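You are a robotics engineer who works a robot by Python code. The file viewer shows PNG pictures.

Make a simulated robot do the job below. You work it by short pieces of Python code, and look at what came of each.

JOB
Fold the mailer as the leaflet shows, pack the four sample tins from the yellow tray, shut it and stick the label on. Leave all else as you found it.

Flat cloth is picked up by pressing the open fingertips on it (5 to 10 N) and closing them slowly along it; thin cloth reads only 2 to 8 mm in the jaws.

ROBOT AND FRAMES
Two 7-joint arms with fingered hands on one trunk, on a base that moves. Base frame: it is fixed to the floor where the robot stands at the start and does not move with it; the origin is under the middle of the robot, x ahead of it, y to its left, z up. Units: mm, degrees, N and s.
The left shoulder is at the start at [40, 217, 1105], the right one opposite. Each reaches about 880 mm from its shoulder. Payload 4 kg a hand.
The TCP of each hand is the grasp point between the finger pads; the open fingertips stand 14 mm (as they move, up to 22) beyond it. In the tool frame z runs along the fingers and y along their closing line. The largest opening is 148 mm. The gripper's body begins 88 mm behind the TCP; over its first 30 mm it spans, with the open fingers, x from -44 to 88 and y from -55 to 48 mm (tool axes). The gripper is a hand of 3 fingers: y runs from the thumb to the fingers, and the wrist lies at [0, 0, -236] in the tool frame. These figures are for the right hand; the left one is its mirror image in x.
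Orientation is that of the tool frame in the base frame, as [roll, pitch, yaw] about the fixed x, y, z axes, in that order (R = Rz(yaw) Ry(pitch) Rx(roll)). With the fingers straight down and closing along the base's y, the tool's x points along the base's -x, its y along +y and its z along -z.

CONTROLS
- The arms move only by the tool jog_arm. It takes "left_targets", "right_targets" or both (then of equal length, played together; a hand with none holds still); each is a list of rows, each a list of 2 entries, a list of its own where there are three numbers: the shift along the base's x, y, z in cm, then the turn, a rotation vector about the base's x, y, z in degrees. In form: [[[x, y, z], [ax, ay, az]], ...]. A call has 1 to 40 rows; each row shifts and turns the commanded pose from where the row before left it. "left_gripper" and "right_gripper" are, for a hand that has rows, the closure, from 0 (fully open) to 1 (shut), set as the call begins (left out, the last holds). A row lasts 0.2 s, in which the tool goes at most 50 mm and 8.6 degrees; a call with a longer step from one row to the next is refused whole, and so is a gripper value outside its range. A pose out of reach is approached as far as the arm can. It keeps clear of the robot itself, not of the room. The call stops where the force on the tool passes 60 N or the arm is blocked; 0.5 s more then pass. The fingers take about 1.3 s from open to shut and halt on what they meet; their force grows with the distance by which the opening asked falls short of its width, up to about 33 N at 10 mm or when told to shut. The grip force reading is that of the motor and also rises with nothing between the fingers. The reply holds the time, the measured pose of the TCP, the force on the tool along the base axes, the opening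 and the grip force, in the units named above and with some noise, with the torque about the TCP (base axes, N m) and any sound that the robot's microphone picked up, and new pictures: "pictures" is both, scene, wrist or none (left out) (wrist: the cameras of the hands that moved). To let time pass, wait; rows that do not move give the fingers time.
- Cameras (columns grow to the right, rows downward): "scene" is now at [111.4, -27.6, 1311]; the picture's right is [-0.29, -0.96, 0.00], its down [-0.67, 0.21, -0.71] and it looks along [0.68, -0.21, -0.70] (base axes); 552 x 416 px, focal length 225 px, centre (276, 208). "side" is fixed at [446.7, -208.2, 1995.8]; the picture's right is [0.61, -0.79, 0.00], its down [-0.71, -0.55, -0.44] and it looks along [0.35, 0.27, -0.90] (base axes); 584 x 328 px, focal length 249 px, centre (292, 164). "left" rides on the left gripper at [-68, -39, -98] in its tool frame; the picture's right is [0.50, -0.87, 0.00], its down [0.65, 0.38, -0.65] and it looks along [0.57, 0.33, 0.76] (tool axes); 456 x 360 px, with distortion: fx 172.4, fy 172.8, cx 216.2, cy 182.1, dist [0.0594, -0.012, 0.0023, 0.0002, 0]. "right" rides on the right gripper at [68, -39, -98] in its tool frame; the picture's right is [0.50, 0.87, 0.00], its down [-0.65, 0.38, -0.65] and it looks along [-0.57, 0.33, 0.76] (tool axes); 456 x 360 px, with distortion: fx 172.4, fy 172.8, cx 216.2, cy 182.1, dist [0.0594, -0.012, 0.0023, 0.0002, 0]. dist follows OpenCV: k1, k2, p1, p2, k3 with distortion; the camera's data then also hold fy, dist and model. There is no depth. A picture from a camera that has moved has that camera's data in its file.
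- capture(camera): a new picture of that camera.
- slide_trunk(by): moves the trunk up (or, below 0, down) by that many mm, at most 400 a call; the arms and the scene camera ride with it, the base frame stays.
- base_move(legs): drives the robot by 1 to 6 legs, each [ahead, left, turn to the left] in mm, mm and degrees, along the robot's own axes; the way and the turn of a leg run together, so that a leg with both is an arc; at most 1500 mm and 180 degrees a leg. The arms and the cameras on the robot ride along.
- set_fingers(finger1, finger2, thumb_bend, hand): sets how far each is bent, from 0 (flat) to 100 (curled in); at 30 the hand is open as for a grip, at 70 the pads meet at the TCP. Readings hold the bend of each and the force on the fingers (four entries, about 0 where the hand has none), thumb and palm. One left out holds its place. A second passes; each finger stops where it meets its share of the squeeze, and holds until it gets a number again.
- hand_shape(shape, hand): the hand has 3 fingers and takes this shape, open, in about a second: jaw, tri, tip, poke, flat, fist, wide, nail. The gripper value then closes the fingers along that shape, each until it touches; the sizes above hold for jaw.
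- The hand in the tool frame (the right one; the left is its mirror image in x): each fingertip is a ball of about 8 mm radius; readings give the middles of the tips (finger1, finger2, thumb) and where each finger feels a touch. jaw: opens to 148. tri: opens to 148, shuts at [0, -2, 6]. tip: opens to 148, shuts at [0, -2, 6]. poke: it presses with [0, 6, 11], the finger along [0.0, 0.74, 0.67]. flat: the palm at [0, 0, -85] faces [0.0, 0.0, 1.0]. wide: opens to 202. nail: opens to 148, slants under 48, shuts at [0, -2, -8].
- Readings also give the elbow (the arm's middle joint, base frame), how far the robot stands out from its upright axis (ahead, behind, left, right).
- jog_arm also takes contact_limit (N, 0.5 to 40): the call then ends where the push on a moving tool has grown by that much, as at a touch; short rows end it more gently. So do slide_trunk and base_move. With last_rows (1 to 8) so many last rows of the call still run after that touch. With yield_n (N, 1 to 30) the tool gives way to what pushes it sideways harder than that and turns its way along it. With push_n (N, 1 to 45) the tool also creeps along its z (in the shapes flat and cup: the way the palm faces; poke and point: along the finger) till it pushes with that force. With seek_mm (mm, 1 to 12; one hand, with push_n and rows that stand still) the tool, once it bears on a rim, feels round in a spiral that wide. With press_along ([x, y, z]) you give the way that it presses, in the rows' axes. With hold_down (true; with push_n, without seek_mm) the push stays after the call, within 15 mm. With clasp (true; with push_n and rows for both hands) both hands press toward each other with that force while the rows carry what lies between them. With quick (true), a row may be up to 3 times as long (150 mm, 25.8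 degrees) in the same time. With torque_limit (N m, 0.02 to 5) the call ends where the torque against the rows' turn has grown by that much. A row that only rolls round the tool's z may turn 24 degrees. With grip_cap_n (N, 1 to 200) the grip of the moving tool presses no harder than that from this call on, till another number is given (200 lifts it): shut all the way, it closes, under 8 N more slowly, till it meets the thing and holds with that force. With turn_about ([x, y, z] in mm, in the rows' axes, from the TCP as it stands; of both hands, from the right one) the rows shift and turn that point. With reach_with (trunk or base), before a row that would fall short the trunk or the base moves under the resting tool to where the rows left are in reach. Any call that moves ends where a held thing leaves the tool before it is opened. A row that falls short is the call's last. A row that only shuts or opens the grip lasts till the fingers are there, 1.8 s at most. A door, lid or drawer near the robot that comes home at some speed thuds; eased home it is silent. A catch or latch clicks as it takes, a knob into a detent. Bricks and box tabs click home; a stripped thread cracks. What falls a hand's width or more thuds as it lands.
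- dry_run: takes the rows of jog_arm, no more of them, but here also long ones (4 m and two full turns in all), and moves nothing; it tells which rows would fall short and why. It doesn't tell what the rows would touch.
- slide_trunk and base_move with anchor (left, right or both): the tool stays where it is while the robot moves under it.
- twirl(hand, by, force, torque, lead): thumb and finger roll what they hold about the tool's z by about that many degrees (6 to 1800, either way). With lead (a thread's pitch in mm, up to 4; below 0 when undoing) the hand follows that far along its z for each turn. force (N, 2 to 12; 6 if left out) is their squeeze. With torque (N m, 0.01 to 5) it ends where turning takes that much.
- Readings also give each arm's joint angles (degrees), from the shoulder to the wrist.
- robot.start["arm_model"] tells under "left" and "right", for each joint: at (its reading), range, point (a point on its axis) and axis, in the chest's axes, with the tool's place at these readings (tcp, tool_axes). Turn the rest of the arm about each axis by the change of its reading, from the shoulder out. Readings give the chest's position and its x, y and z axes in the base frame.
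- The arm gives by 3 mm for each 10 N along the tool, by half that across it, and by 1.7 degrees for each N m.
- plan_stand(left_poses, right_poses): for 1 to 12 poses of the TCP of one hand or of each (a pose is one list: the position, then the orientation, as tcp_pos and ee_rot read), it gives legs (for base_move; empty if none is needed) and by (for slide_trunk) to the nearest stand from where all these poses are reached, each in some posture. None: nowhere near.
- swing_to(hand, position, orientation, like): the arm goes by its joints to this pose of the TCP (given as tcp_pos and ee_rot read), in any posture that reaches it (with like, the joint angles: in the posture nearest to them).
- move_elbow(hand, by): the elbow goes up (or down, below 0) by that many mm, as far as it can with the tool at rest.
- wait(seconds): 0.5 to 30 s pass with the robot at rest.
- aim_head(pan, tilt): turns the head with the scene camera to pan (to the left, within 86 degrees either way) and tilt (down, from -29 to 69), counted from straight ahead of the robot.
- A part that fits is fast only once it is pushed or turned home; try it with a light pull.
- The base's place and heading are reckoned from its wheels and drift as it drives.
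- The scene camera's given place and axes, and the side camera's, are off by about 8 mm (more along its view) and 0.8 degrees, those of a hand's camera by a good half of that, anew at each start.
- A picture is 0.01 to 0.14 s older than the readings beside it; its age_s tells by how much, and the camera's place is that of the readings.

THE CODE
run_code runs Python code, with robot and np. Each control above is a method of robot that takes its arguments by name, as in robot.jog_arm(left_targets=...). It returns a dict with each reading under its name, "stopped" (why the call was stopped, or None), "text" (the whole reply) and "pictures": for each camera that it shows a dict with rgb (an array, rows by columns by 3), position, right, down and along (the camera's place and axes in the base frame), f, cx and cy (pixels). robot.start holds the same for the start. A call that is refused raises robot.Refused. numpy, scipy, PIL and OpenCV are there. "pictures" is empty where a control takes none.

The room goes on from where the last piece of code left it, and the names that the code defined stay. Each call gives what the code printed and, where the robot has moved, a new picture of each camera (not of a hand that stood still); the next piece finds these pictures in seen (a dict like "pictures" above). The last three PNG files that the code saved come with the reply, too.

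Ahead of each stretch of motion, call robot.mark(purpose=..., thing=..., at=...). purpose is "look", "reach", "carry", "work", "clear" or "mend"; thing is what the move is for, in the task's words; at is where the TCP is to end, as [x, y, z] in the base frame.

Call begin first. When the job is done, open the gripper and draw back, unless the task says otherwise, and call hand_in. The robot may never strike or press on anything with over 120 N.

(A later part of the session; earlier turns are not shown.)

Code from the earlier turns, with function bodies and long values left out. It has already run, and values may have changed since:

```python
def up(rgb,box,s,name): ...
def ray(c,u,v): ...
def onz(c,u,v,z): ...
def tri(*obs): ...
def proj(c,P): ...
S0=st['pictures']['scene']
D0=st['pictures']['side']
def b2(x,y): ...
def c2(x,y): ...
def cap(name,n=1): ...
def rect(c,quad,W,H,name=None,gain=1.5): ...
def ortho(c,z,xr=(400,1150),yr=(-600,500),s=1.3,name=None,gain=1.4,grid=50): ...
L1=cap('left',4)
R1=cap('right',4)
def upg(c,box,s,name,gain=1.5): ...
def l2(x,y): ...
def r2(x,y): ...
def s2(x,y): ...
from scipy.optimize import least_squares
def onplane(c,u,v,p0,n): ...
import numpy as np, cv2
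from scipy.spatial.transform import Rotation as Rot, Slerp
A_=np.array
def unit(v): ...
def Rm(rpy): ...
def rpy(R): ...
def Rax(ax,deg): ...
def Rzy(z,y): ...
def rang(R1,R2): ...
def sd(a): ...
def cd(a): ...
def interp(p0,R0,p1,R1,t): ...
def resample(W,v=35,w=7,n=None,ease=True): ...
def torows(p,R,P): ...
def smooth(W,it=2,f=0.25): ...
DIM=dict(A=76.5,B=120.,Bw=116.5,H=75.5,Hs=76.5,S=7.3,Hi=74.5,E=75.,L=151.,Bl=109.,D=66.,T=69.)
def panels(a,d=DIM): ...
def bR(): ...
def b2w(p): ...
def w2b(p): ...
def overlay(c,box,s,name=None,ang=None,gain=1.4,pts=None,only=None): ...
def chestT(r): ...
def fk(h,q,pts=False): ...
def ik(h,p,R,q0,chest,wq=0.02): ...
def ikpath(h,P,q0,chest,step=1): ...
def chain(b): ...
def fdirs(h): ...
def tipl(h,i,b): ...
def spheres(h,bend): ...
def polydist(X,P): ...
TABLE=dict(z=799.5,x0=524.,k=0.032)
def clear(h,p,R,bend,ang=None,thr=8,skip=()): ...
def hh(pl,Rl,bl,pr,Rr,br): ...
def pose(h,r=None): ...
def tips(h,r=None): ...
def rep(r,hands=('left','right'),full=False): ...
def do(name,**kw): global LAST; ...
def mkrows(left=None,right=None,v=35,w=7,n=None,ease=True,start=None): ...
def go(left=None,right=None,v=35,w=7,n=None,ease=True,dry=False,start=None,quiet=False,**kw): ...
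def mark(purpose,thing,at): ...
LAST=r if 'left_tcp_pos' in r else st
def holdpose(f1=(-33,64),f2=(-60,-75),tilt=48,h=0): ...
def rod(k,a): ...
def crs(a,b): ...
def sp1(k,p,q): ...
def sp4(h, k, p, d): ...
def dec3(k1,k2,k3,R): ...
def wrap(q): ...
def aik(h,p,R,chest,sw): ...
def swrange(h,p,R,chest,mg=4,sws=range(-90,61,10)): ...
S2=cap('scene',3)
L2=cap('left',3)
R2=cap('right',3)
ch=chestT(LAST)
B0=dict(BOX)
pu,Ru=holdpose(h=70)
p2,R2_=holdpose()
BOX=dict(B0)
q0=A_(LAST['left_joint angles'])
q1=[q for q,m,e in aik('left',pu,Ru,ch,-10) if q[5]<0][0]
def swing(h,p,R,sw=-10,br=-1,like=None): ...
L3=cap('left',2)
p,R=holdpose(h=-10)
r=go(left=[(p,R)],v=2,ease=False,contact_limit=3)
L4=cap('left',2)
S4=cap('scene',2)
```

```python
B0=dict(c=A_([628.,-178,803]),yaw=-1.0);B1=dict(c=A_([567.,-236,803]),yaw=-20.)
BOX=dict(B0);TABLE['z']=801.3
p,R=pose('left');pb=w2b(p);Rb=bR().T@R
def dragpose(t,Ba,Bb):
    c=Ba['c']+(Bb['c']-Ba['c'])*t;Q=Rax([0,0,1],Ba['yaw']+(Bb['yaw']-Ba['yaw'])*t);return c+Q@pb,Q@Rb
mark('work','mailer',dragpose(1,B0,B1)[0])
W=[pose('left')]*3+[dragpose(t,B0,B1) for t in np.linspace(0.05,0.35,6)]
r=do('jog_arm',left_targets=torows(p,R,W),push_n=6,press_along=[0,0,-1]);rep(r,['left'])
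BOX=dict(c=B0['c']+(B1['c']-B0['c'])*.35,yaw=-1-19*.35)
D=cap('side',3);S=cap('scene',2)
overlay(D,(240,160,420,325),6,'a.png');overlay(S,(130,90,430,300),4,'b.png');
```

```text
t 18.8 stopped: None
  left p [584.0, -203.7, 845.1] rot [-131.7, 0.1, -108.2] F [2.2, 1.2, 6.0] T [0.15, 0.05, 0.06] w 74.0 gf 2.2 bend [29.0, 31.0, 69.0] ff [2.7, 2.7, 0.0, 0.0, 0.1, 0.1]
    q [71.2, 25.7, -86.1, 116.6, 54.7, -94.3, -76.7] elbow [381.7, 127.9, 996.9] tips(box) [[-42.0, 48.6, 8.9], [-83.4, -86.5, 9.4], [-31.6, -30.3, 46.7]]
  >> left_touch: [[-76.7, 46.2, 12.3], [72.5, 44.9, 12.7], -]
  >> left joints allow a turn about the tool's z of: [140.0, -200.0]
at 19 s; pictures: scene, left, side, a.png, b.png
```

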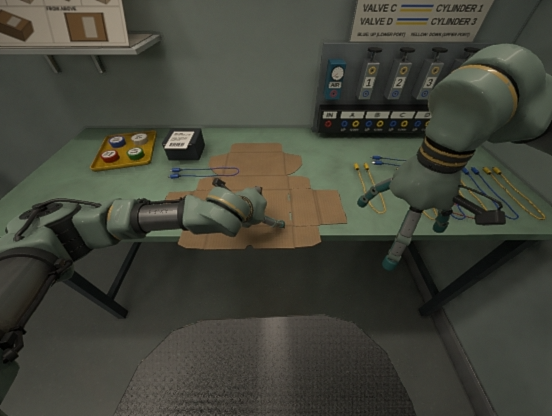

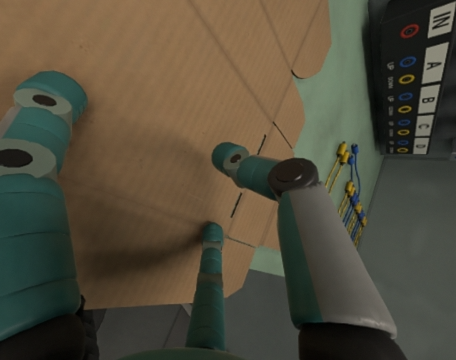

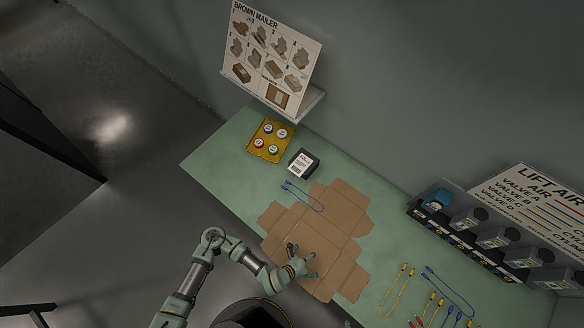

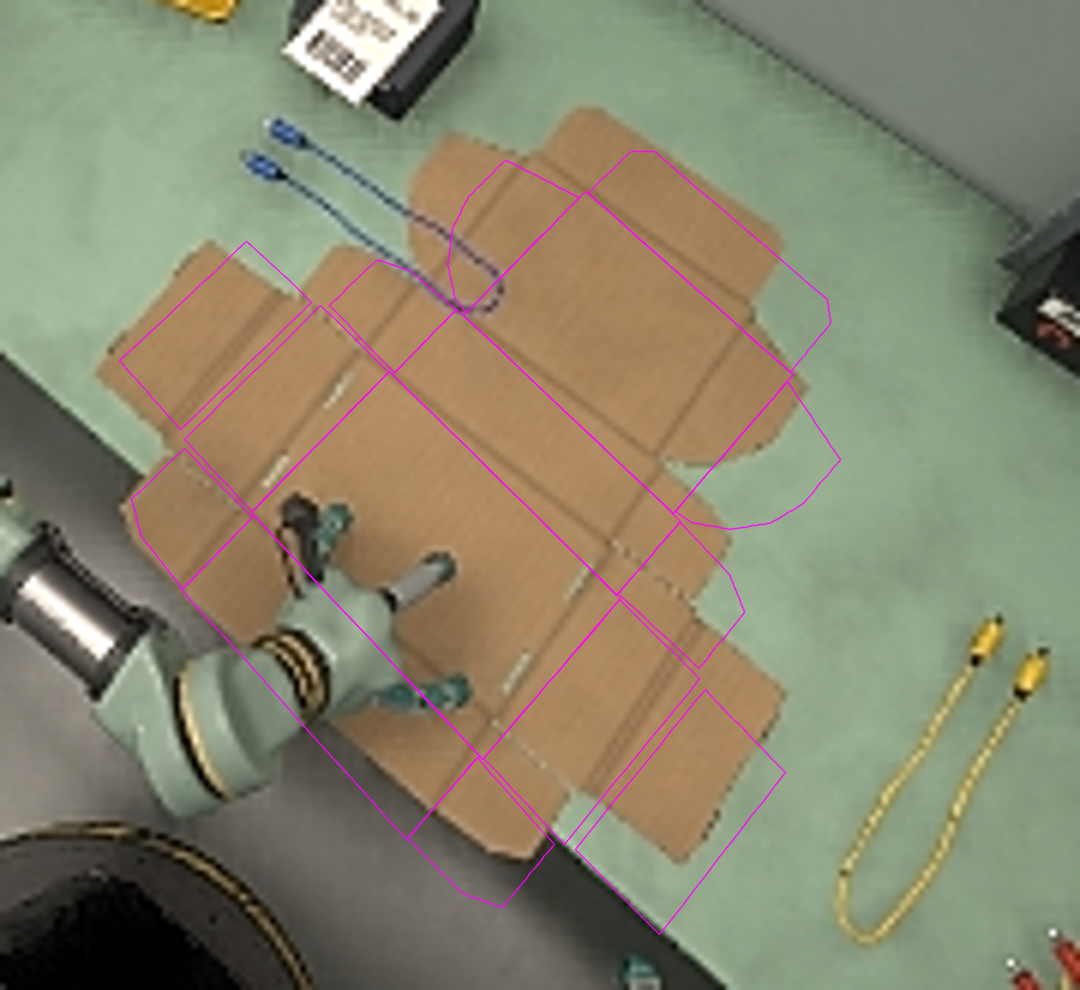

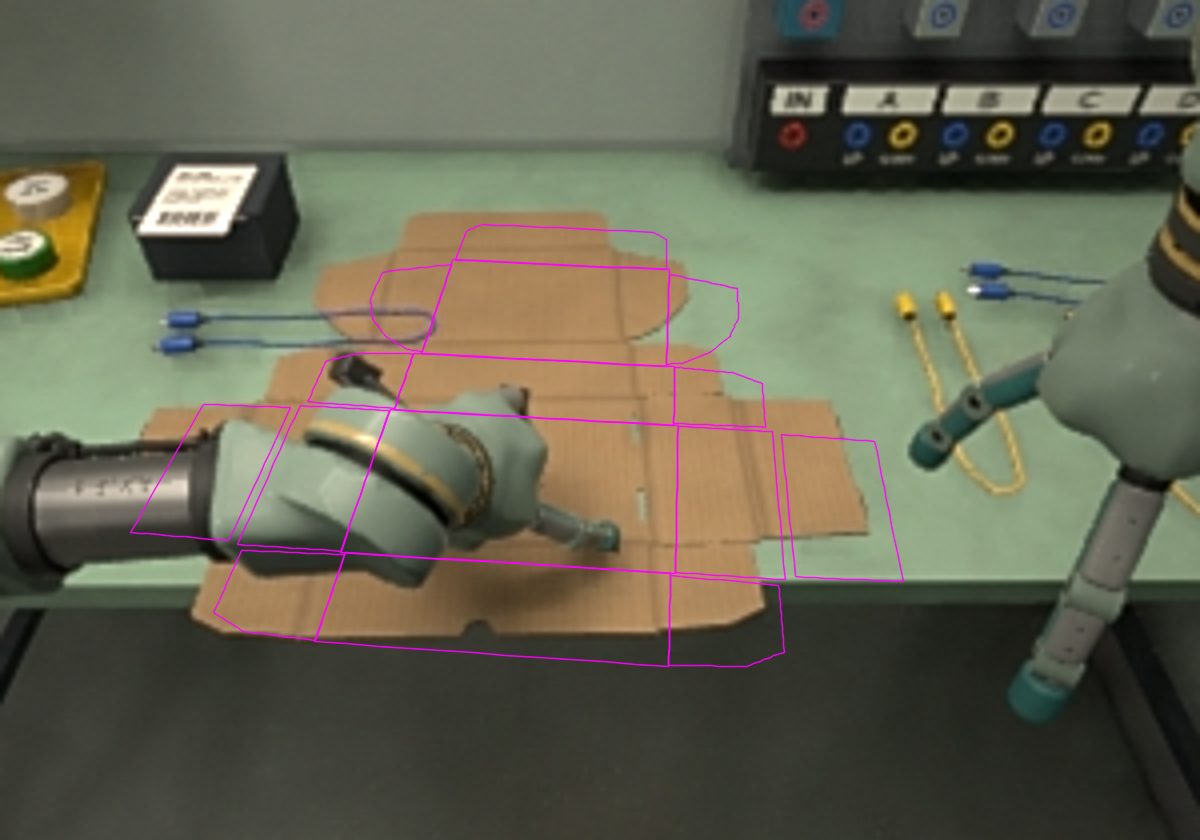

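```python
BOX=dict(B0)
upg(L2,(0,0,456,230),3,'a.png',gain=1.3)
upg(L3,(0,0,456,340),3,'b.png',gain=1.3)
upg(R2,(140,160,330,300),7,'c.png',gain=1.1)
```

```text
at 19 s; pictures: a.png, b.png, c.png
```

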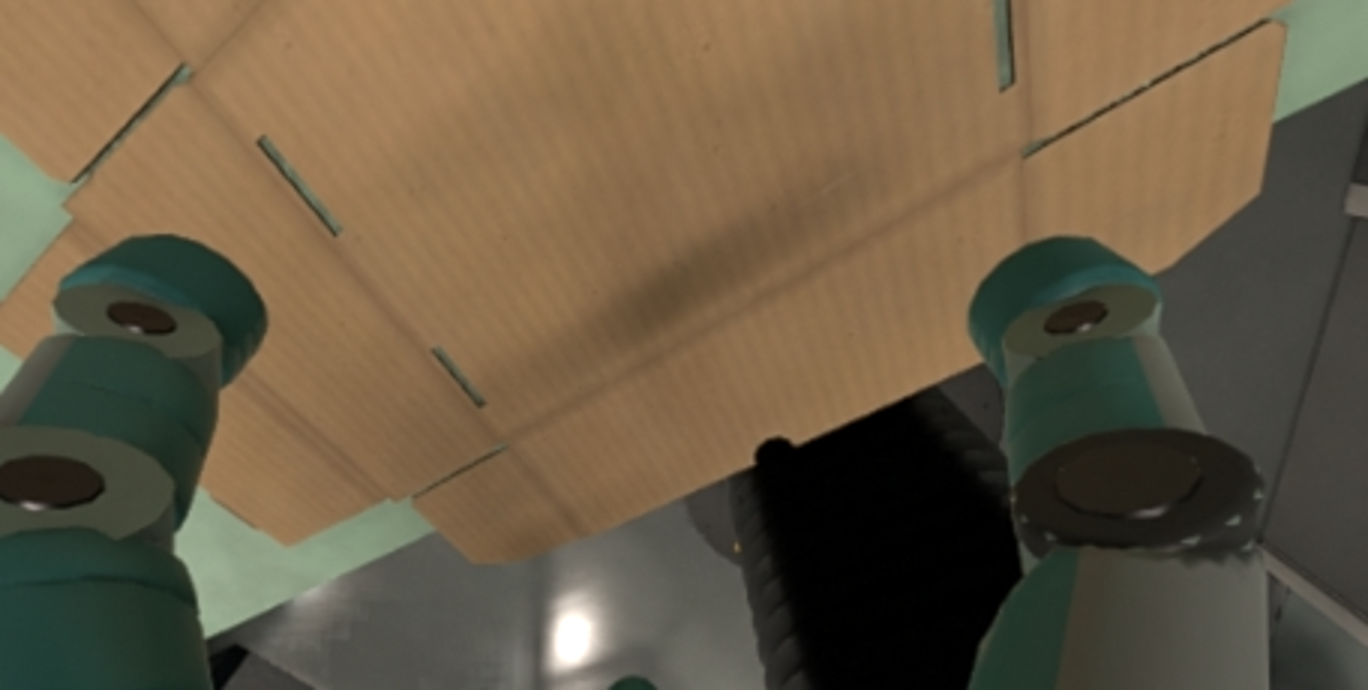

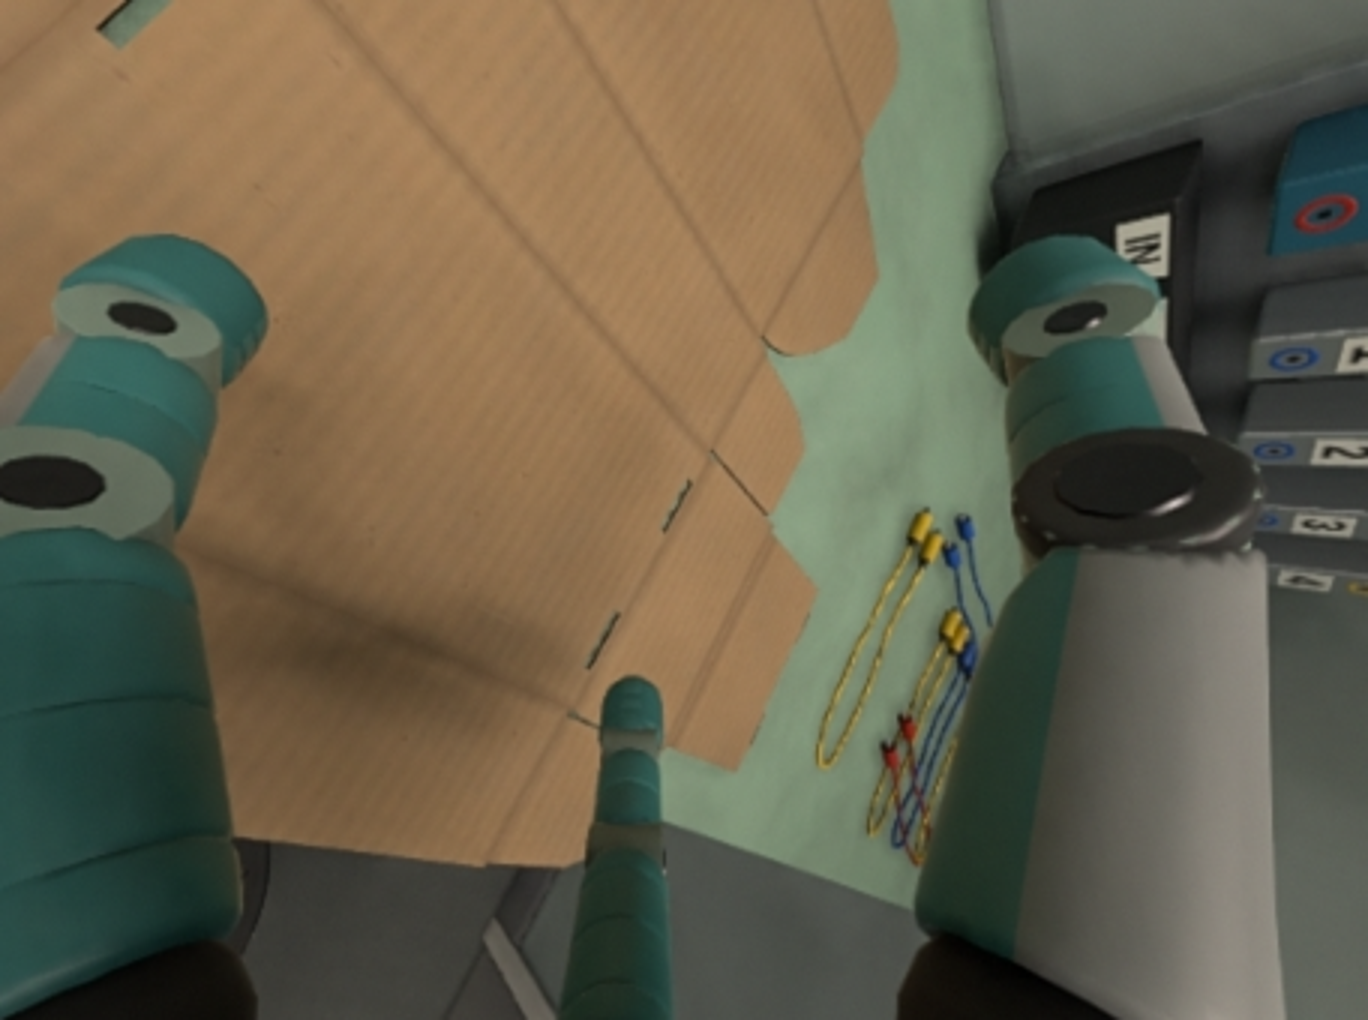

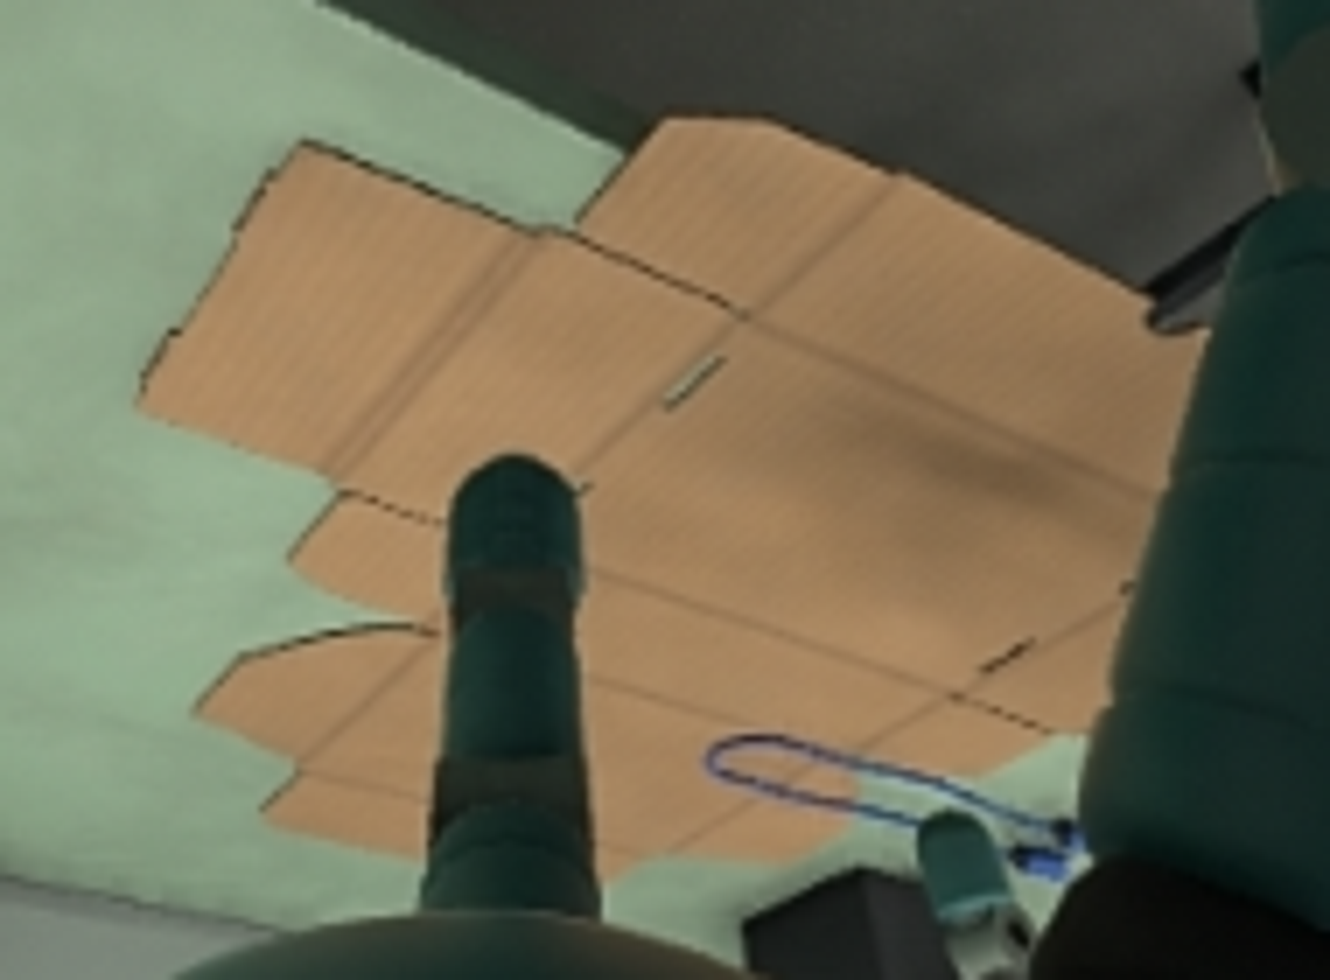

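```python
def mk(s,ox=0,oy=0): return lambda x,y:(ox+x/s-0.5,oy+y/s-0.5)
F0=dict(C=(76.5,118),So=(56,113),Si=(26,113),I=(70,278),E=(135,191),Es=(78,191),Ft=(152,116),Lh=(152,110),Lf=(303,109),Df=(276,175))
sg=dict(FL=(-1,1),FR=(-1,-1),BL=(1,1),BR=(1,-1))
OBS=[('left',1,L2,mk(3),dict(C_BL=(188,72),C_FL=(505,446),C_FR=(1026,153),So_BL=(262,139),Si_BL=(338,232),Si_FL=(437,350),So_FL=(481,404),So_FR=(1007,88),I_FL=(288,546),E_FL=(470,563),E_FR=(1261,192),Es_BL=(72,183),Es_FL=(412,498),Es_FR=(1284,20))),
('left',1,L3,mk(3),dict(Si_BL=(109,37),C_BR=(711,452),C_FR=(569,713),So_BR=(690,482),Si_BR=(665,530),Si_FR=(617,614),So_FR=(589,668),I_BR=(817,590),I_FR=(737,771),Es_BR=(770,516),E_BR=(805,448),Ft_FR=(487,864),Lh_BR=(764,338),Lf_BR=(862,155),Df_BR=(879,273))),
('left',0,L1,mk(3),dict(C_FL=(965,115),So_FL=(972,25),I_FL=(578,330),E_FL=(807,360),Es_FL=(773,240))),
('right',1,R2,mk(7,140,160),dict(C_FR=(748,318),C_BL=(950,695),So_FR=(722,359),Si_FR=(667,406),Si_BL=(1031,641),So_BL=(984,671),I_FR=(303,141),I_BR=(134,406),E_FR=(663,117),Es_BR=(341,493),E_BR=(287,558),Ft_FR=(902,173),Df_BR=(191,712),Lf_BR=(300,770))),
('right',0,R1,r2,dict(C_FR=(537,324),C_FL=(982,510),C_BR=(447,523),I_FL=(1177,600),I_BL=(1025,700),E_FL=(1150,493),I_FR=(87,153),E_FR=(385,135),Ft_FR=(602,195),So_FR=(531,362),Si_FR=(514,406),Si_BR=(480,469),So_BR=(467,503),So_FL=(945,528),Si_FL=(914,557))),
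('side',0,D0,b2,dict(C_FL=(298,720),C_BL=(402,590),C_FR=(515,897),C_BR=(610,750),I_FR=(673,1014),I_BR=(755,872),E_FR=(543,1011),E_FL=(203,722),Lf_BL=(547,428),Lf_BR=(725,550),Df_BL=(470,410),Df_BR=(770,617),E_BR=(708,748),E_BL=(383,503))),
('scene',0,S0,c2,dict(C_FL=(722,478),C_BL=(694,338),C_FR=(1030,411),I_FL=(499,516),I_BL=(501,378),Lf_BL=(674,198),Lf_BR=(883,167),E_FL=(632,563))),
('scene',1,S2,mk(4,130,90),dict(I_FL=(95,546),I_BL=(155,410),I_FR=(868,531),I_BR=(829,402),E_FL=(192,618),E_FR=(765,604),C_FR=(651,541),C_BR=(638,397),C_FL=(320,547),Df_BR=(685,262),Df_BL=(322,270)))]
def corr(c,e):
    M=np.stack([c['right'],c['down'],c['along']],1).astype(float);d=dict(c)
    d['position']=A_(c['position'])+M@e[:3];M=M@Rot.from_rotvec(np.radians(e[3:6])).as_matrix()
    d['right'],d['down'],d['along']=M.T;return d
def handcam(h):
    s=1 if h=='right' else -1;c=dict(L1);c['position']=A_([s*67.5,-39.,-97.5])
    c['right']=A_([0.5,s*.866,0]);c['down']=A_([-s*.655,.378,-.654]);c['along']=A_([-s*.566,.327,.757]);return c
TIPOBS=[('left',(71,40.9,5.9),mk(3)(632,706)),('left',(0.1,-11.8,6.3),mk(2.5)(567,392)),('right',(-71.7,40.4,5.5),r2(825,604))]
names=['left','right','scene','side'];fk_=list(F0)
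def unpack(x):
    E={n:x[6*i:6*i+6] for i,n in enumerate(names)};b=x[24:27];od=x[27:30];F={k:x[30+2*i:32+2*i] for i,k in enumerate(fk_)};n=x[50:].reshape(-1,6);return E,b,od,F,n
def res(x):
    E,b,od,F,n=unpack(x);out=[]
    for j,(cam,st_,c,m,O) in enumerate(OBS):
        cc=corr(corr(c,E[cam]),n[j]);o=od if (st_==0 and cam!='side') else np.zeros(3)
        Q=Rax([0,0,1],b[2]+o[2])
        P=A_([Q@np.r_[F[k.split('_')[0]]*sg[k.split('_')[1]],0]+[b[0]+o[0],b[1]+o[1],803] for k in O])
        out+=list(((proj(cc,P)-A_([m(*v) for v in O.values()]))/0.5).ravel())
    for h,t,uv in TIPOBS: out+=list((proj(corr(handcam(h),E[h]),t)[0]-uv)/2.0)
    for k in names: out+=list(E[k]/(A_([3,3,4,.4,.4,.4]) if k in('left','right') else A_([6,6,10,.7,.7,.7])))
    out+=list(od/A_([3,3,.3]))+list((n/A_([.5,.5,.5,.15,.15,.15])).ravel())
    return A_(out)
x0=np.r_[np.zeros(24),628,-178,-1,0,0,0,A_(list(F0.values())).ravel(),np.zeros(6*len(OBS))]
s=least_squares(res,x0,loss='soft_l1');CE,b,od,F,n=unpack(s.x)
np.set_printoptions(precision=2)
print(CE,b,od,F,np.sqrt(np.mean(s.fun**2)),sep='\n')
np.set_printoptions(precision=1)
```

```text
{'left': array([ 5.62,  1.6 ,  8.44, -0.27, -0.03, -0.03]), 'right': array([ 2.94,  1.2 , -4.85,  0.13,  0.48, -0.15]), 'scene': array([ 5.59, -0.17, 14.41, -0.22, -0.28, -0.43]), 'side': array([-0.08,  0.88,  1.29,  0.11,  0.11,  0.52])}
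[ 622.26 -178.42   -0.96]
[ 0.91 -0.11  0.03]
{'C': array([ 77.74, 118.7 ]), 'So': array([ 55.8 , 114.29]), 'Si': array([ 25.42, 114.42]), 'I': array([ 70.33, 274.18]), 'E': array([132.52, 189.7 ]), 'Es': array([ 80.01, 187.3 ]), 'Ft': array([150.21, 117.4 ]), 'Lh': array([154.07, 111.23]), 'Lf': array([298.02, 108.75]), 'Df': array([272.36, 174.99])}
0.736047724153838
at 19 s; pictures: none, as the robot has not moved
```

```python
TIPOBS+=[('left',(-70.8,40.9,5.8),mk(3)(160,297)),('left',(0.1,-81.8,5.9),mk(3)(1065,297)),('right',(-0.4,-81.4,5.9),mk(3)(265,362)),('right',(71.2,41.4,6.4),mk(3)(1008,365))]
for h,t,uv in TIPOBS: print(h,proj(corr(handcam(h),CE[h]),t)[0],A_(uv))
s=least_squares(res,s.x,loss='soft_l1');CE,b,od,F,n=unpack(s.x)
np.set_printoptions(precision=2)
print(CE,b,od,F,np.sqrt(np.mean(s.fun**2)),sep='\n')
np.set_printoptions(precision=1)
for h,t,uv in TIPOBS: print(h,proj(corr(handcam(h),CE[h]),t)[0],A_(uv))
def cap(name,n=1):
    L=[]
    for i in range(n):
        r=robot.capture(camera=name)
        c=r['pictures'][name]; L.append(np.asarray(c['rgb']).astype(np.float32))
    c=dict(c); c['rgb']=np.mean(L,0)
    return corr(c,CE[name])
# table edge
for c,cam,pts in ((L2,'left',[(210/3,636/3),(432/3,535/3),(1277/3,122/3),(1367/3,78/3)]),(L3,'left',[(665/3,823/3),(910/3,910/3)]),(R2,'right',[(140+320/7,160+3/7),(140+620/7,160+153/7)]),(S2,'scene',[(130+10/4,90+589/4),(130+1000/4,90+581/4)])):
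    print(cam,[onz(corr(c,CE[cam]),u-.5,v-.5,801.3)[:2] for u,v in pts])
```

```text
left [210.8 232.8] [210.2 234.8]
left [223.1 159.3] [226.3 156.3]
right [211.1 231.3] [212.8 233.7]
left [ 70.3 102.8] [52.8 98.5]
left [340.2 103.4] [354.5  98.5]
right [ 92.9 115.4] [ 87.8 120.2]
right [326.9 115.6] [335.5 121.2]
{'left': array([ 5.97,  2.63, 10.06, -0.18, -0.05, -0.01]), 'right': array([ 3.22, -1.05, -2.73, -0.07,  0.5 , -0.2 ]), 'scene': array([ 5.34,  0.54, 16.31, -0.24, -0.26, -0.43]), 'side': array([0.16, 1.54, 5.22, 0.03, 0.1 , 0.52])}
[ 621.22 -179.03   -0.97]
[0.51 1.28 0.02]
{'C': array([ 77.48, 118.28]), 'So': array([ 55.63, 113.89]), 'Si': array([ 25.36, 113.91]), 'I': array([ 70.06, 272.99]), 'E': array([132.05, 188.99]), 'Es': array([ 79.76, 186.66]), 'Ft': array([149.54, 117.3 ]), 'Lh': array([153.44, 110.79]), 'Lf': array([296.67, 108.26]), 'Df': array([271.24, 174.15])}
0.9826220176588526
left [210.4 232.5] [210.2 234.8]
left [222.7 157.7] [226.3 156.3]
right [210.7 233.4] [212.8 233.7]
left [67.1 99.7] [52.8 98.5]
left [341.8 100.2] [354.5  98.5]
right [ 89.6 116.9] [ 87.8 120.2]
right [328.8 117.4] [335.5 121.2]
left [array([529.7, 213.8]), array([520.4,  19.5]), array([ 507., -368.]), array([ 506.4, -391.1])]
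left [array([ 504.5, -405. ]), array([ 487.1, -898.3])]
right [array([ 500.1, -466.2]), array([ 504.1, -369.7])]
scene [array([521.9, 142.1]), array([ 499.9, -529.5])]
at 19 s; pictures: none, as the robot has not moved
```

```python
PIN=[('left',0,0,(142,318)),('left',0,2,(1076,317)),('left',1,0,(48,483)),('left',1,2,(1128,478)),('right',0,2,(257,376)),('right',0,0,(1008,381)),('right',1,2,(222,517)),('right',1,0,(1038,518))]
def res2(x,freef):
    pins=x[-8:-2].reshape(2,3);ff=dict(left=x[-2],right=x[-1]);x=x[:-8]
    E,b,od,F,n=unpack(x);out=[]
    def cf(c,cam):
        c=corr(c,E[cam])
        if cam in ff: c['f']*=1+ff[cam];c['fy']*=1+ff[cam]
        return c
    for j,(cam,st_,c,m,O) in enumerate(OBS):
        cc=corr(cf(c,cam),n[j]);o=od if (st_==0 and cam!='side') else np.zeros(3)
        Q=Rax([0,0,1],b[2]+o[2])
        P=A_([Q@np.r_[F[k.split('_')[0]]*sg[k.split('_')[1]],0]+[b[0]+o[0],b[1]+o[1],803] for k in O])
        out+=list(((proj(cc,P)-A_([m(*v) for v in O.values()]))/0.5).ravel())
    for h,t,uv in TIPOBS: out+=list((proj(cf(handcam(h),h),t)[0]-uv)/2.5)
    for h,k,i,uv in PIN:
        d=fdirs(h)[i];t=np.cross([0,0,1],d);t*=np.sign(t@handcam(h)['position'])
        out+=list((proj(cf(handcam(h),h),d*pins[k,0]+[0,0,pins[k,1]]+t*pins[k,2])[0]-mk(3)(*uv))/0.7)
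    out+=list(((pins-[[78,-12,9],[64,-44,10]])/[5,8,1.5]).ravel())
    for k in names: out+=list(E[k]/(A_([4,4,8,.4,.4,.4]) if k in('left','right') else A_([6,6,12,.7,.7,.7])))
    out+=list(od/A_([3,3,.3]))+list((n/A_([.5,.5,.5,.15,.15,.15])).ravel())+[ff['left']/freef,ff['right']/freef]
    return A_(out)
np.set_printoptions(precision=2)
for freef in (0.03,1e-4):
    s2_=least_squares(res2,np.r_[s.x,78,-12,9,64,-44,10,0,0],args=(freef,),loss='soft_l1');CE,b,od,F,n=unpack(s2_.x[:-8])
    print(CE,b,od,F,s2_.x[-8:].round(3).tolist(),s2_.cost,sep='\n')
np.set_printoptions(precision=1)
```

```text
{'left': array([ 5.65,  2.11, 10.19, -0.24, -0.08,  0.1 ]), 'right': array([ 1.27, -0.42, -6.34, -0.02,  0.68, -0.12]), 'scene': array([ 5.2 , -0.01, 15.89, -0.26, -0.25, -0.41]), 'side': array([0.19, 1.15, 4.79, 0.04, 0.12, 0.55])}
[ 621.64 -178.81   -1.  ]
[0.49 0.6  0.06]
{'C': array([ 77.49, 118.39]), 'So': array([ 55.64, 113.97]), 'Si': array([ 25.34, 113.91]), 'I': array([ 70.  , 273.38]), 'E': array([132.07, 189.27]), 'Es': array([ 79.77, 186.8 ]), 'Ft': array([149.68, 117.43]), 'Lh': array([153.62, 110.73]), 'Lf': array([296.94, 108.09]), 'Df': array([271.29, 174.11])}
[76.328, -17.379, 8.976, 65.151, -47.881, 9.385, -0.003, 0.008]
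72.8388577948872
{'left': array([ 5.51,  2.5 ,  9.11, -0.3 , -0.01,  0.13]), 'right': array([ 1.33,  0.31, -6.52,  0.19,  0.64, -0.1 ]), 'scene': array([ 6.01,  0.09, 13.01, -0.27, -0.25, -0.41]), 'side': array([0.01, 0.77, 0.42, 0.06, 0.12, 0.58])}
[ 621.24 -179.04   -1.02]
[ 0.56 -0.01  0.09]
{'C': array([ 77.75, 118.84]), 'So': array([ 55.81, 114.41]), 'Si': array([ 25.42, 114.37]), 'I': array([ 70.3 , 274.46]), 'E': array([132.57, 190.01]), 'Es': array([ 80.02, 187.55]), 'Ft': array([150.15, 117.68]), 'Lh': array([154.05, 111.27]), 'Lf': array([297.87, 108.76]), 'Df': array([272.22, 175.03])}
[76.713, -17.818, 8.819, 65.043, -49.171, 9.968, -0.0, 0.0]
74.09700220617206
at 19 s; pictures: none, as the robot has not moved
```

```python
hc=corr(handcam('left'),CE['left'])
for uv in ((590,397),(725,432)):
    print(onplane(hc,*mk(2.5)(*uv),[-9.4,0,0],[1,0,0]))
DIM.update(A=76.3,B=119.5,Bw=117.,H=74.5,Hs=75.,S=7.3,Hi=73.,E=72.5,L=147.,Bl=109.,D=66.,T=68.)
TABLE.update(z=801.3,x0=518.5,k=0.033)
B0=dict(c=A_([619.,-180.5,803]),yaw=-1.2);B1=dict(c=A_([562.,-238,803]),yaw=-20.)
BOX=dict(B0)
L5=cap('left',2);D=cap('side',3)
overlay(L5,(0,0,456,360),2.5,'a.png');overlay(D,(240,160,420,325),6,'b.png')
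def pinchF(u=-131,v=-80,az=42,back=0):
    R=bR()@Rzy([cd(az),sd(az),0],[0,0,1]);return b2w([u,v,-0.8])-R@A_([0,-2,6+back]),R
ch=chestT(LAST)
for Bx in (B0,B1):
    BOX=dict(Bx);p,R=pinchF();print(p,p-236*R[:,2],swrange('right',p,R,ch));print(clear('right',p,R,(60,60,60),thr=15));print(clear('right',p,R,(70,70,70),thr=12))
BOX=dict(B0)
```

```text
[ -9.4 -23.5 -15.8]
[ -9.4 -43.5 -40.6]
[ 481.8 -261.7  804.2] [ 303.2 -415.9  804.2] + ####5#########33  - ##############33 [23, 43, -67, 119, 114, 31, -92] [23, 43, -67, 119, -51, -31, 104]
{'F:f0.2': 6.1, 'F:tip0': 5.5, 'F:f1.1': 10.1, 'F:f1.2': 6.1, 'F:tip1': 5.5, 'FR:f1.0': 10.8, 'FR:f1.1': 10.1, 'FR:f1.2': 10.5, 'table:f1.2': 10.1, 'table:tip1': 8.9, 'table:tip2': 12.7}
{'F:f0.1': 7.7, 'F:f0.2': -2.5, 'F:tip0': -3.8, 'F:f1.1': 4.0, 'F:f1.2': -2.5, 'F:tip1': -3.8, 'F:f2.2': 0.8, 'F:tip2': -2.2, 'FR:f1.0': 8.5, 'FR:f1.1': 5.3, 'FR:f1.2': 8.7}
[ 406.  -270.6  804.2] [ 187.2 -359.   804.2] + ############6...  - ############6... [21, 38, -88, 131, 91, 80, -116] [21, 38, -88, 131, -43, -80, 109]
{'F:f0.2': 6.1, 'F:tip0': 5.5, 'F:f1.1': 10.1, 'F:f1.2': 6.1, 'F:tip1': 5.5, 'FR:f1.0': 10.8, 'FR:f1.1': 10.1, 'FR:f1.2': 10.5}
{'F:f0.1': 7.7, 'F:f0.2': -2.5, 'F:tip0': -3.8, 'F:f1.1': 4.0, 'F:f1.2': -2.5, 'F:tip1': -3.8, 'F:f2.2': 0.8, 'F:tip2': -2.2, 'FR:f1.0': 8.5, 'FR:f1.1': 5.3, 'FR:f1.2': 8.7}
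at 19 s; pictures: a.png, b.png
```

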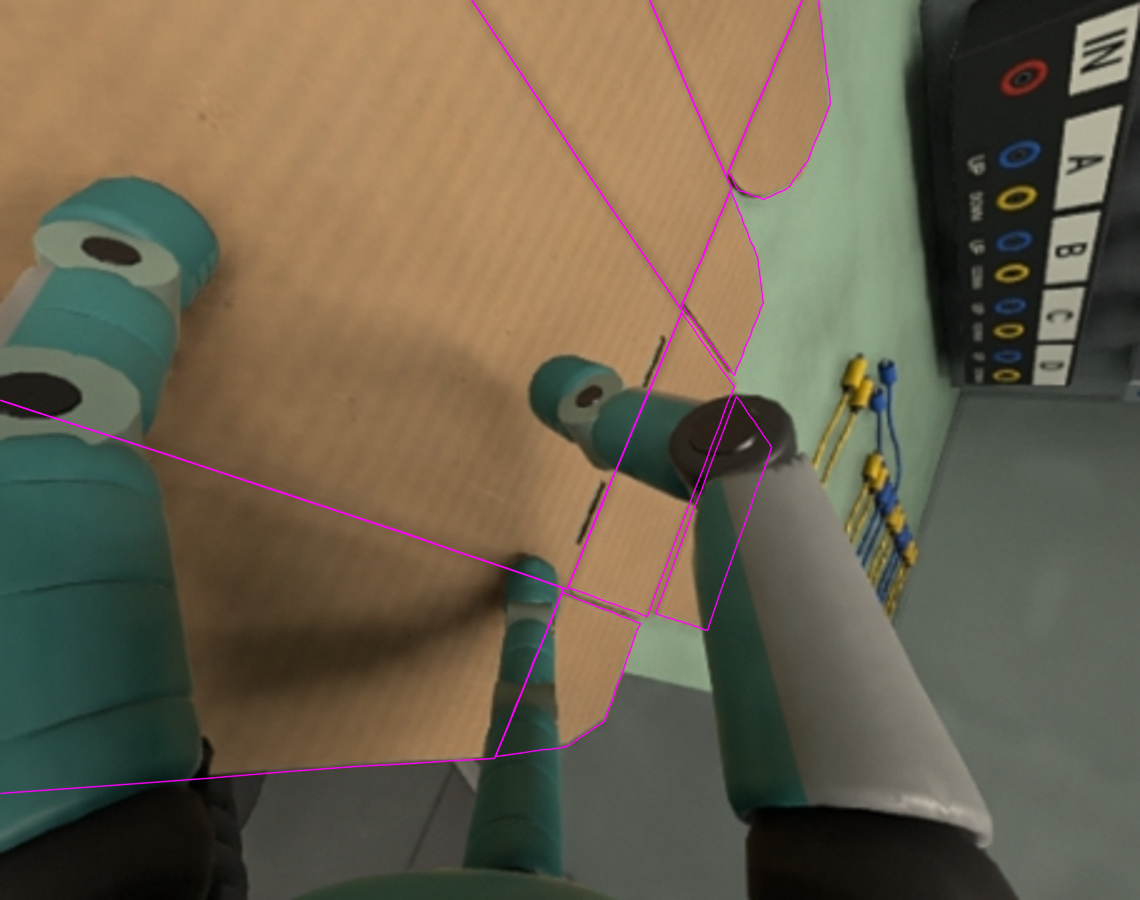

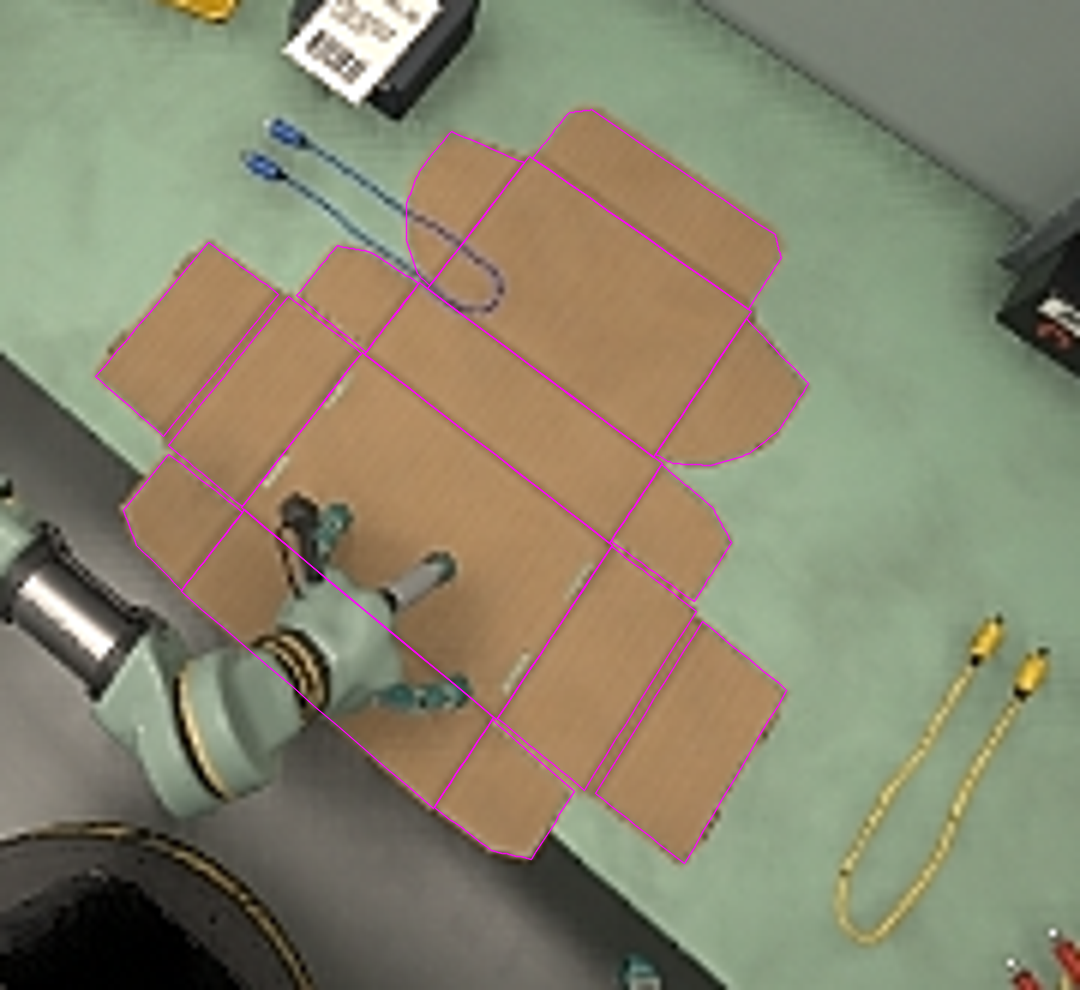

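```python
def chain(b):
    a=np.radians([np.interp(b,[12,30,50,70,100],x) for x in ([50,34,20,7,7],[44,20,-10,-41,-70],[40,13,-8,-30,-100])])
    P=[A_([37.,-90])]
    for L,t in zip((50,32,25),a): P.append(P[-1]+L*A_([np.sin(t),np.cos(t)]))
    return A_(P)
for b_ in (12,30,50,60,68,70): print(b_,chain(b_).ravel())
BOX=dict(B1);pl,Rl=holdpose(h=45);BOX=dict(B0)
pp,Rp=pinchF();pr=pp-110*Rp[:,2]+A_([0,-20,50])
ch=chestT(LAST)
q0=A_(LAST['right_joint angles']);q1=[q for q,m,e in aik('right',pr,Rp,ch,-35) if q[5]<0][0];print(q1)
for t in np.linspace(0,1,11):
    tp,R_=fk('right',q0+(q1-q0)*t);tp=tp+ch[0];print(round(t,1),tp,R_[:,2].round(2).tolist(),hh(pl,Rl,(30,30,68),tp,R_,(30,30,30)),clear('right',tp,R_,(30,30,30),thr=25))
print(hh(pl,Rl,(30,30,68),pp,Rp,(55,55,55)))
mark('clear','mailer',pl)
p,R=pose('left')
r=go(left=smooth([(p,R),(p+[0,0,25],R),(pl,Rl)])[1:],v=25)
```

```text
12 [ 37.  -90.   75.3 -57.9  97.5 -34.8 113.6 -15.7]
30 [ 37.  -90.   65.  -48.5  75.9 -18.5  81.5   5.9]
50 [ 37.  -90.   54.1 -43.   48.5 -11.5  45.1  13.3]
60 [ 37.  -90.   48.7 -41.4  34.9 -12.5  26.8  11.1]
68 [ 37.  -90.   44.2 -40.5  24.6 -15.3  12.9   6.8]
70 [ 37.  -90.   43.1 -40.4  22.1 -16.2   9.6   5.4]
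[-20.9  36.  -10.5 137.   62.8 -18.7 -23.1]
0.0 [ 389.6 -469.4  973.5] [0.01, -0.0, -1.0] (163, 'f1.2', 'tip1') {}
0.1 [ 342.3 -405.9  945.9] [-0.22, 0.24, -0.94] (100, 'f1.1', 'tip1') {}
0.2 [ 288.1 -346.2  950.9] [-0.45, 0.48, -0.75] (95, 'body-240', 'f1.2') {}
0.3 [ 245.9 -300.4  988.8] [-0.61, 0.67, -0.42] (90, 'body-240', 'f1.2') {}
0.4 [ 233.7 -275.6 1046. ] [-0.63, 0.78, -0.0] (94, 'body-240', 'f2.2') {}
0.5 [ 259.1 -273.3 1098.2] [-0.46, 0.8, 0.38] (47, 'body-240', 'tip2') {}
0.6 [ 313.7 -289.1 1120.9] [-0.14, 0.76, 0.64] (28, 'body-240', 'tip2') {}
0.7 [ 376.7 -313.7 1099.4] [0.23, 0.69, 0.69] (56, 'body-210', 'tip2') {}
0.8 [ 422.2 -337.  1035.7] [0.55, 0.63, 0.55] (66, 'f1.0', 'tip2') {}
0.9 [ 430.7 -351.2  947.1] [0.74, 0.61, 0.29] (39, 'f1.2', 'tip2') {}
1.0 [ 395.6 -353.2  859.3] [0.76, 0.65, 0.0] (94, 'f1.1', 'tip0') {}
(19, 'tip1', 'f1.1')
t 19.8 stopped: stopped in row 3 (left hand): the held thing left the tool; the commanded pose is now the measured one
  left p [579.0, -207.1, 857.9] rot [-132.0, 0.0, -109.3] F [0.4, 0.3, 0.0] T [0.02, -0.01, 0.01] w 73.7 gf 0.1 bend [30.0, 30.0, 69.0] ff [0.0, 0.0, 0.0, 0.1, 0.0, 0.0]
    q [72.8, 25.8, -85.8, 117.7, 57.2, -94.9, -77.0] elbow [383.9, 127.6, 1007.1] tips(box) [[-39.1, 47.5, 20.6], [-83.8, -87.8, 21.3], [-27.5, -31.4, 59.5]]
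  >> left joints allow a turn about the tool's z of: [140.0, -210.0]
  >> stopped in row 3 (left hand): the held thing left the tool; the commanded pose is now the measured one
at 20 s; pictures: scene, left, side
```

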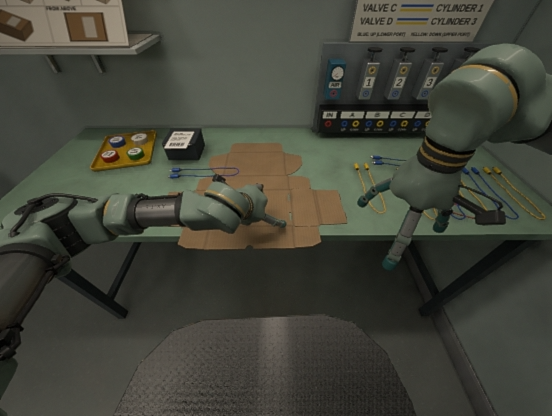

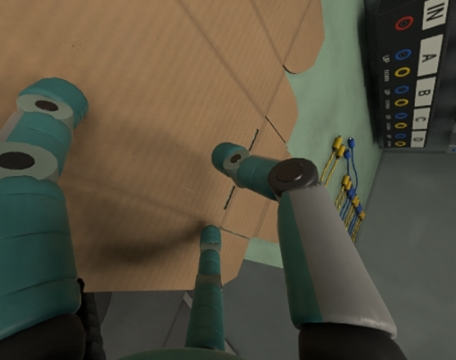

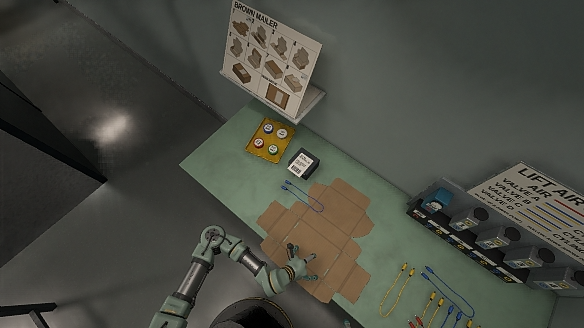

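```python
BOX=dict(B1);pl,Rl=holdpose(h=60);BOX=dict(B0)
r=go(left=[(pl,Rl)],v=30)
ch=chestT(LAST)
pr=pp-75*Rp[:,2]+A_([0,0,10])
for sw in (-30,-20,-10,0,10):
    print(sw,[(q.round(),round(m)) for q,m,e in aik('right',pr,Rp,ch,sw)])
q0=A_(LAST['right_joint angles']);q1=[q for q,m,e in aik('right',pr,Rp,ch,-10) if q[5]<0][0];print(q1)
for t in np.linspace(0,1,11):
    tp,R_=fk('right',q0+(q1-q0)*t);tp=tp+ch[0];print(round(t,1),tp,R_[:,2].round(2).tolist(),hh(pl,Rl,(30,30,68),tp,R_,(30,30,30)),clear('right',tp,R_,(30,30,30),thr=25))
```

```text
t 21.1 stopped: None
  left p [536.0, -238.6, 904.7] rot [-132.1, 0.2, -121.0] F [-0.2, 0.1, 0.5] T [0.02, 0.03, -0.03] w 73.7 gf 0.0 bend [30.0, 30.0, 69.0] ff [0.0, 0.0, 0.0, 0.0, 0.0, 0.0]
    q [78.3, 25.9, -84.6, 125.3, 64.7, -93.4, -82.1] elbow [392.1, 130.9, 1038.8] tips(box) [[-66.3, 13.6, 67.6], [-137.4, -109.9, 67.9], [-70.9, -66.2, 106.2]]
  >> left joints allow a turn about the tool's z of: [140.0, -290.0]
-30 [(array([  -6.,   42.,  -36.,  128.,  146.,   11., -123.]), 16), (array([ -6.,  42., -36., 128., -28., -11.,  62.]), 16)]
-20 [(array([  1.,  48., -47., 128., 117.,  20., -95.]), 16), (array([  1.,  48., -47., 128., -54., -20.,  94.]), 16)]
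-10 [(array([ 11.,  52., -61., 128., 105.,  30., -86.]), 16), (array([ 11.,  52., -61., 128., -60., -30., 109.]), 16)]
0 [(array([ 23.,  55., -77., 128.,  98.,  40., -82.]), 16), (array([ 23.,  55., -77., 128., -61., -40., 119.]), 16)]
10 [(array([ 37.,  56., -95., 128.,  94.,  51., -80.]), 16), (array([ 37.,  56., -95., 128., -59., -51., 127.]), 16)]
[ 10.7  52.3 -61.  128.4 -60.1 -29.8 109.3]
0.0 [ 389.8 -469.6  973.5] [0.01, -0.0, -1.0] (155, 'f1.2', 'tip1') {}
0.1 [ 395.4 -431.4  932.7] [-0.01, 0.16, -0.99] (96, 'f1.2', 'tip1') {}
0.2 [ 391.3 -386.6  899.9] [-0.05, 0.35, -0.94] (45, 'f1.2', 'tip1') {}
0.3 [ 381.4 -340.4  878.5] [-0.09, 0.54, -0.84] (17, 'f1.1', 'tip1') {}
0.4 [ 371.1 -297.8  869.3] [-0.1, 0.72, -0.69] (18, 'f1.0', 'f1.2') {}
0.5 [ 365.9 -263.8  869.7] [-0.07, 0.86, -0.51] (19, 'f1.0', 'f1.2') {}
0.6 [ 369.  -242.3  874.4] [0.02, 0.95, -0.31] (13, 'f1.0', 'f1.2') {}
0.7 [ 380.8 -235.9  876.7] [0.17, 0.97, -0.14] (-4, 'f1.0', 'f1.2') {}
0.8 [ 397.9 -245.8  870.3] [0.36, 0.93, -0.02] (-8, 'f1.1', 'tip1') {}
0.9 [ 414.2 -271.3  851.4] [0.57, 0.82, 0.03] (13, 'f1.2', 'tip1') {}
1.0 [ 422.4 -310.4  819.4] [0.76, 0.65, 0.0] (57, 'tip1', 'tip1') {}
at 21 s; pictures: scene, left, side
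```

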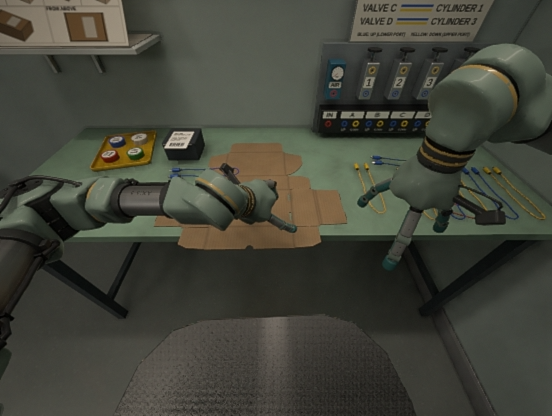

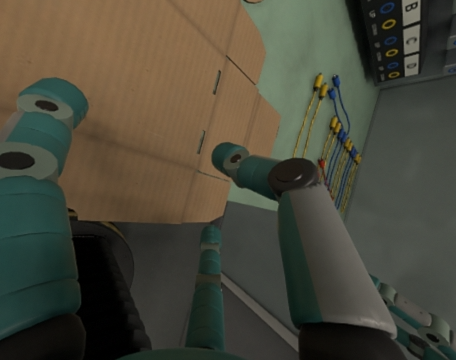

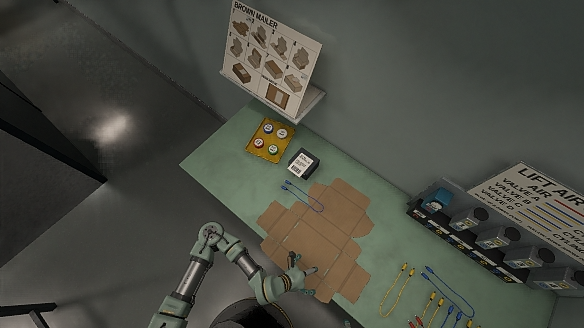

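```python
pr=A_([398.,-385,825])
q1=[q for q,m,e in aik('right',pr,Rp,ch,-8) if q[5]<0][0];print(q1)
ok=True
for t in np.linspace(0,1,11):
    tp,R_=fk('right',q0+(q1-q0)*t);tp=tp+ch[0];d=hh(pl,Rl,(30,30,68),tp,R_,(30,30,30));c=clear('right',tp,R_,(30,30,30),thr=25);print(round(t,1),tp,d,c)
    ok&=d[0]>25 and not c
if ok:
    mark('reach','mailer front wall',pp)
    r=swing('right',pr,Rp,like=q1)
    R6=cap('right',2);overlay(R6,(0,0,456,360),2.5,'a.png');
```

```text
[ -19.    52.6  -23.3  130.2 -108.1   -6.9  145.9]
0.0 [ 389.8 -469.6  973.5] (155, 'f1.2', 'tip1') {}
0.1 [ 406.8 -436.4  931.8] (105, 'f1.2', 'tip1') {}
0.2 [ 415.8 -400.5  896.6] (61, 'tip1', 'tip1') {}
0.3 [ 418.9 -365.8  869.7] (26, 'tip1', 'tip1') {}
0.4 [ 418.7 -336.3  851.3] (3, 'f1.2', 'tip1') {}
0.5 [ 417.5 -315.1  840.6] (-6, 'f1.2', 'tip1') {}
0.6 [ 416.4 -304.9  835.2] (-4, 'tip1', 'tip1') {}
0.7 [ 415.2 -307.1  833.1] (10, 'tip1', 'tip1') {}
0.8 [ 412.7 -322.   832. ] (40, 'tip1', 'tip1') {}
0.9 [ 406.9 -348.6  831. ] (82, 'tip1', 'tip1') {}
1.0 [ 395.4 -384.8  830.2] (111, 'f1.1', 'tip0') {}
at 21 s; pictures: none, as the robot has not moved
```

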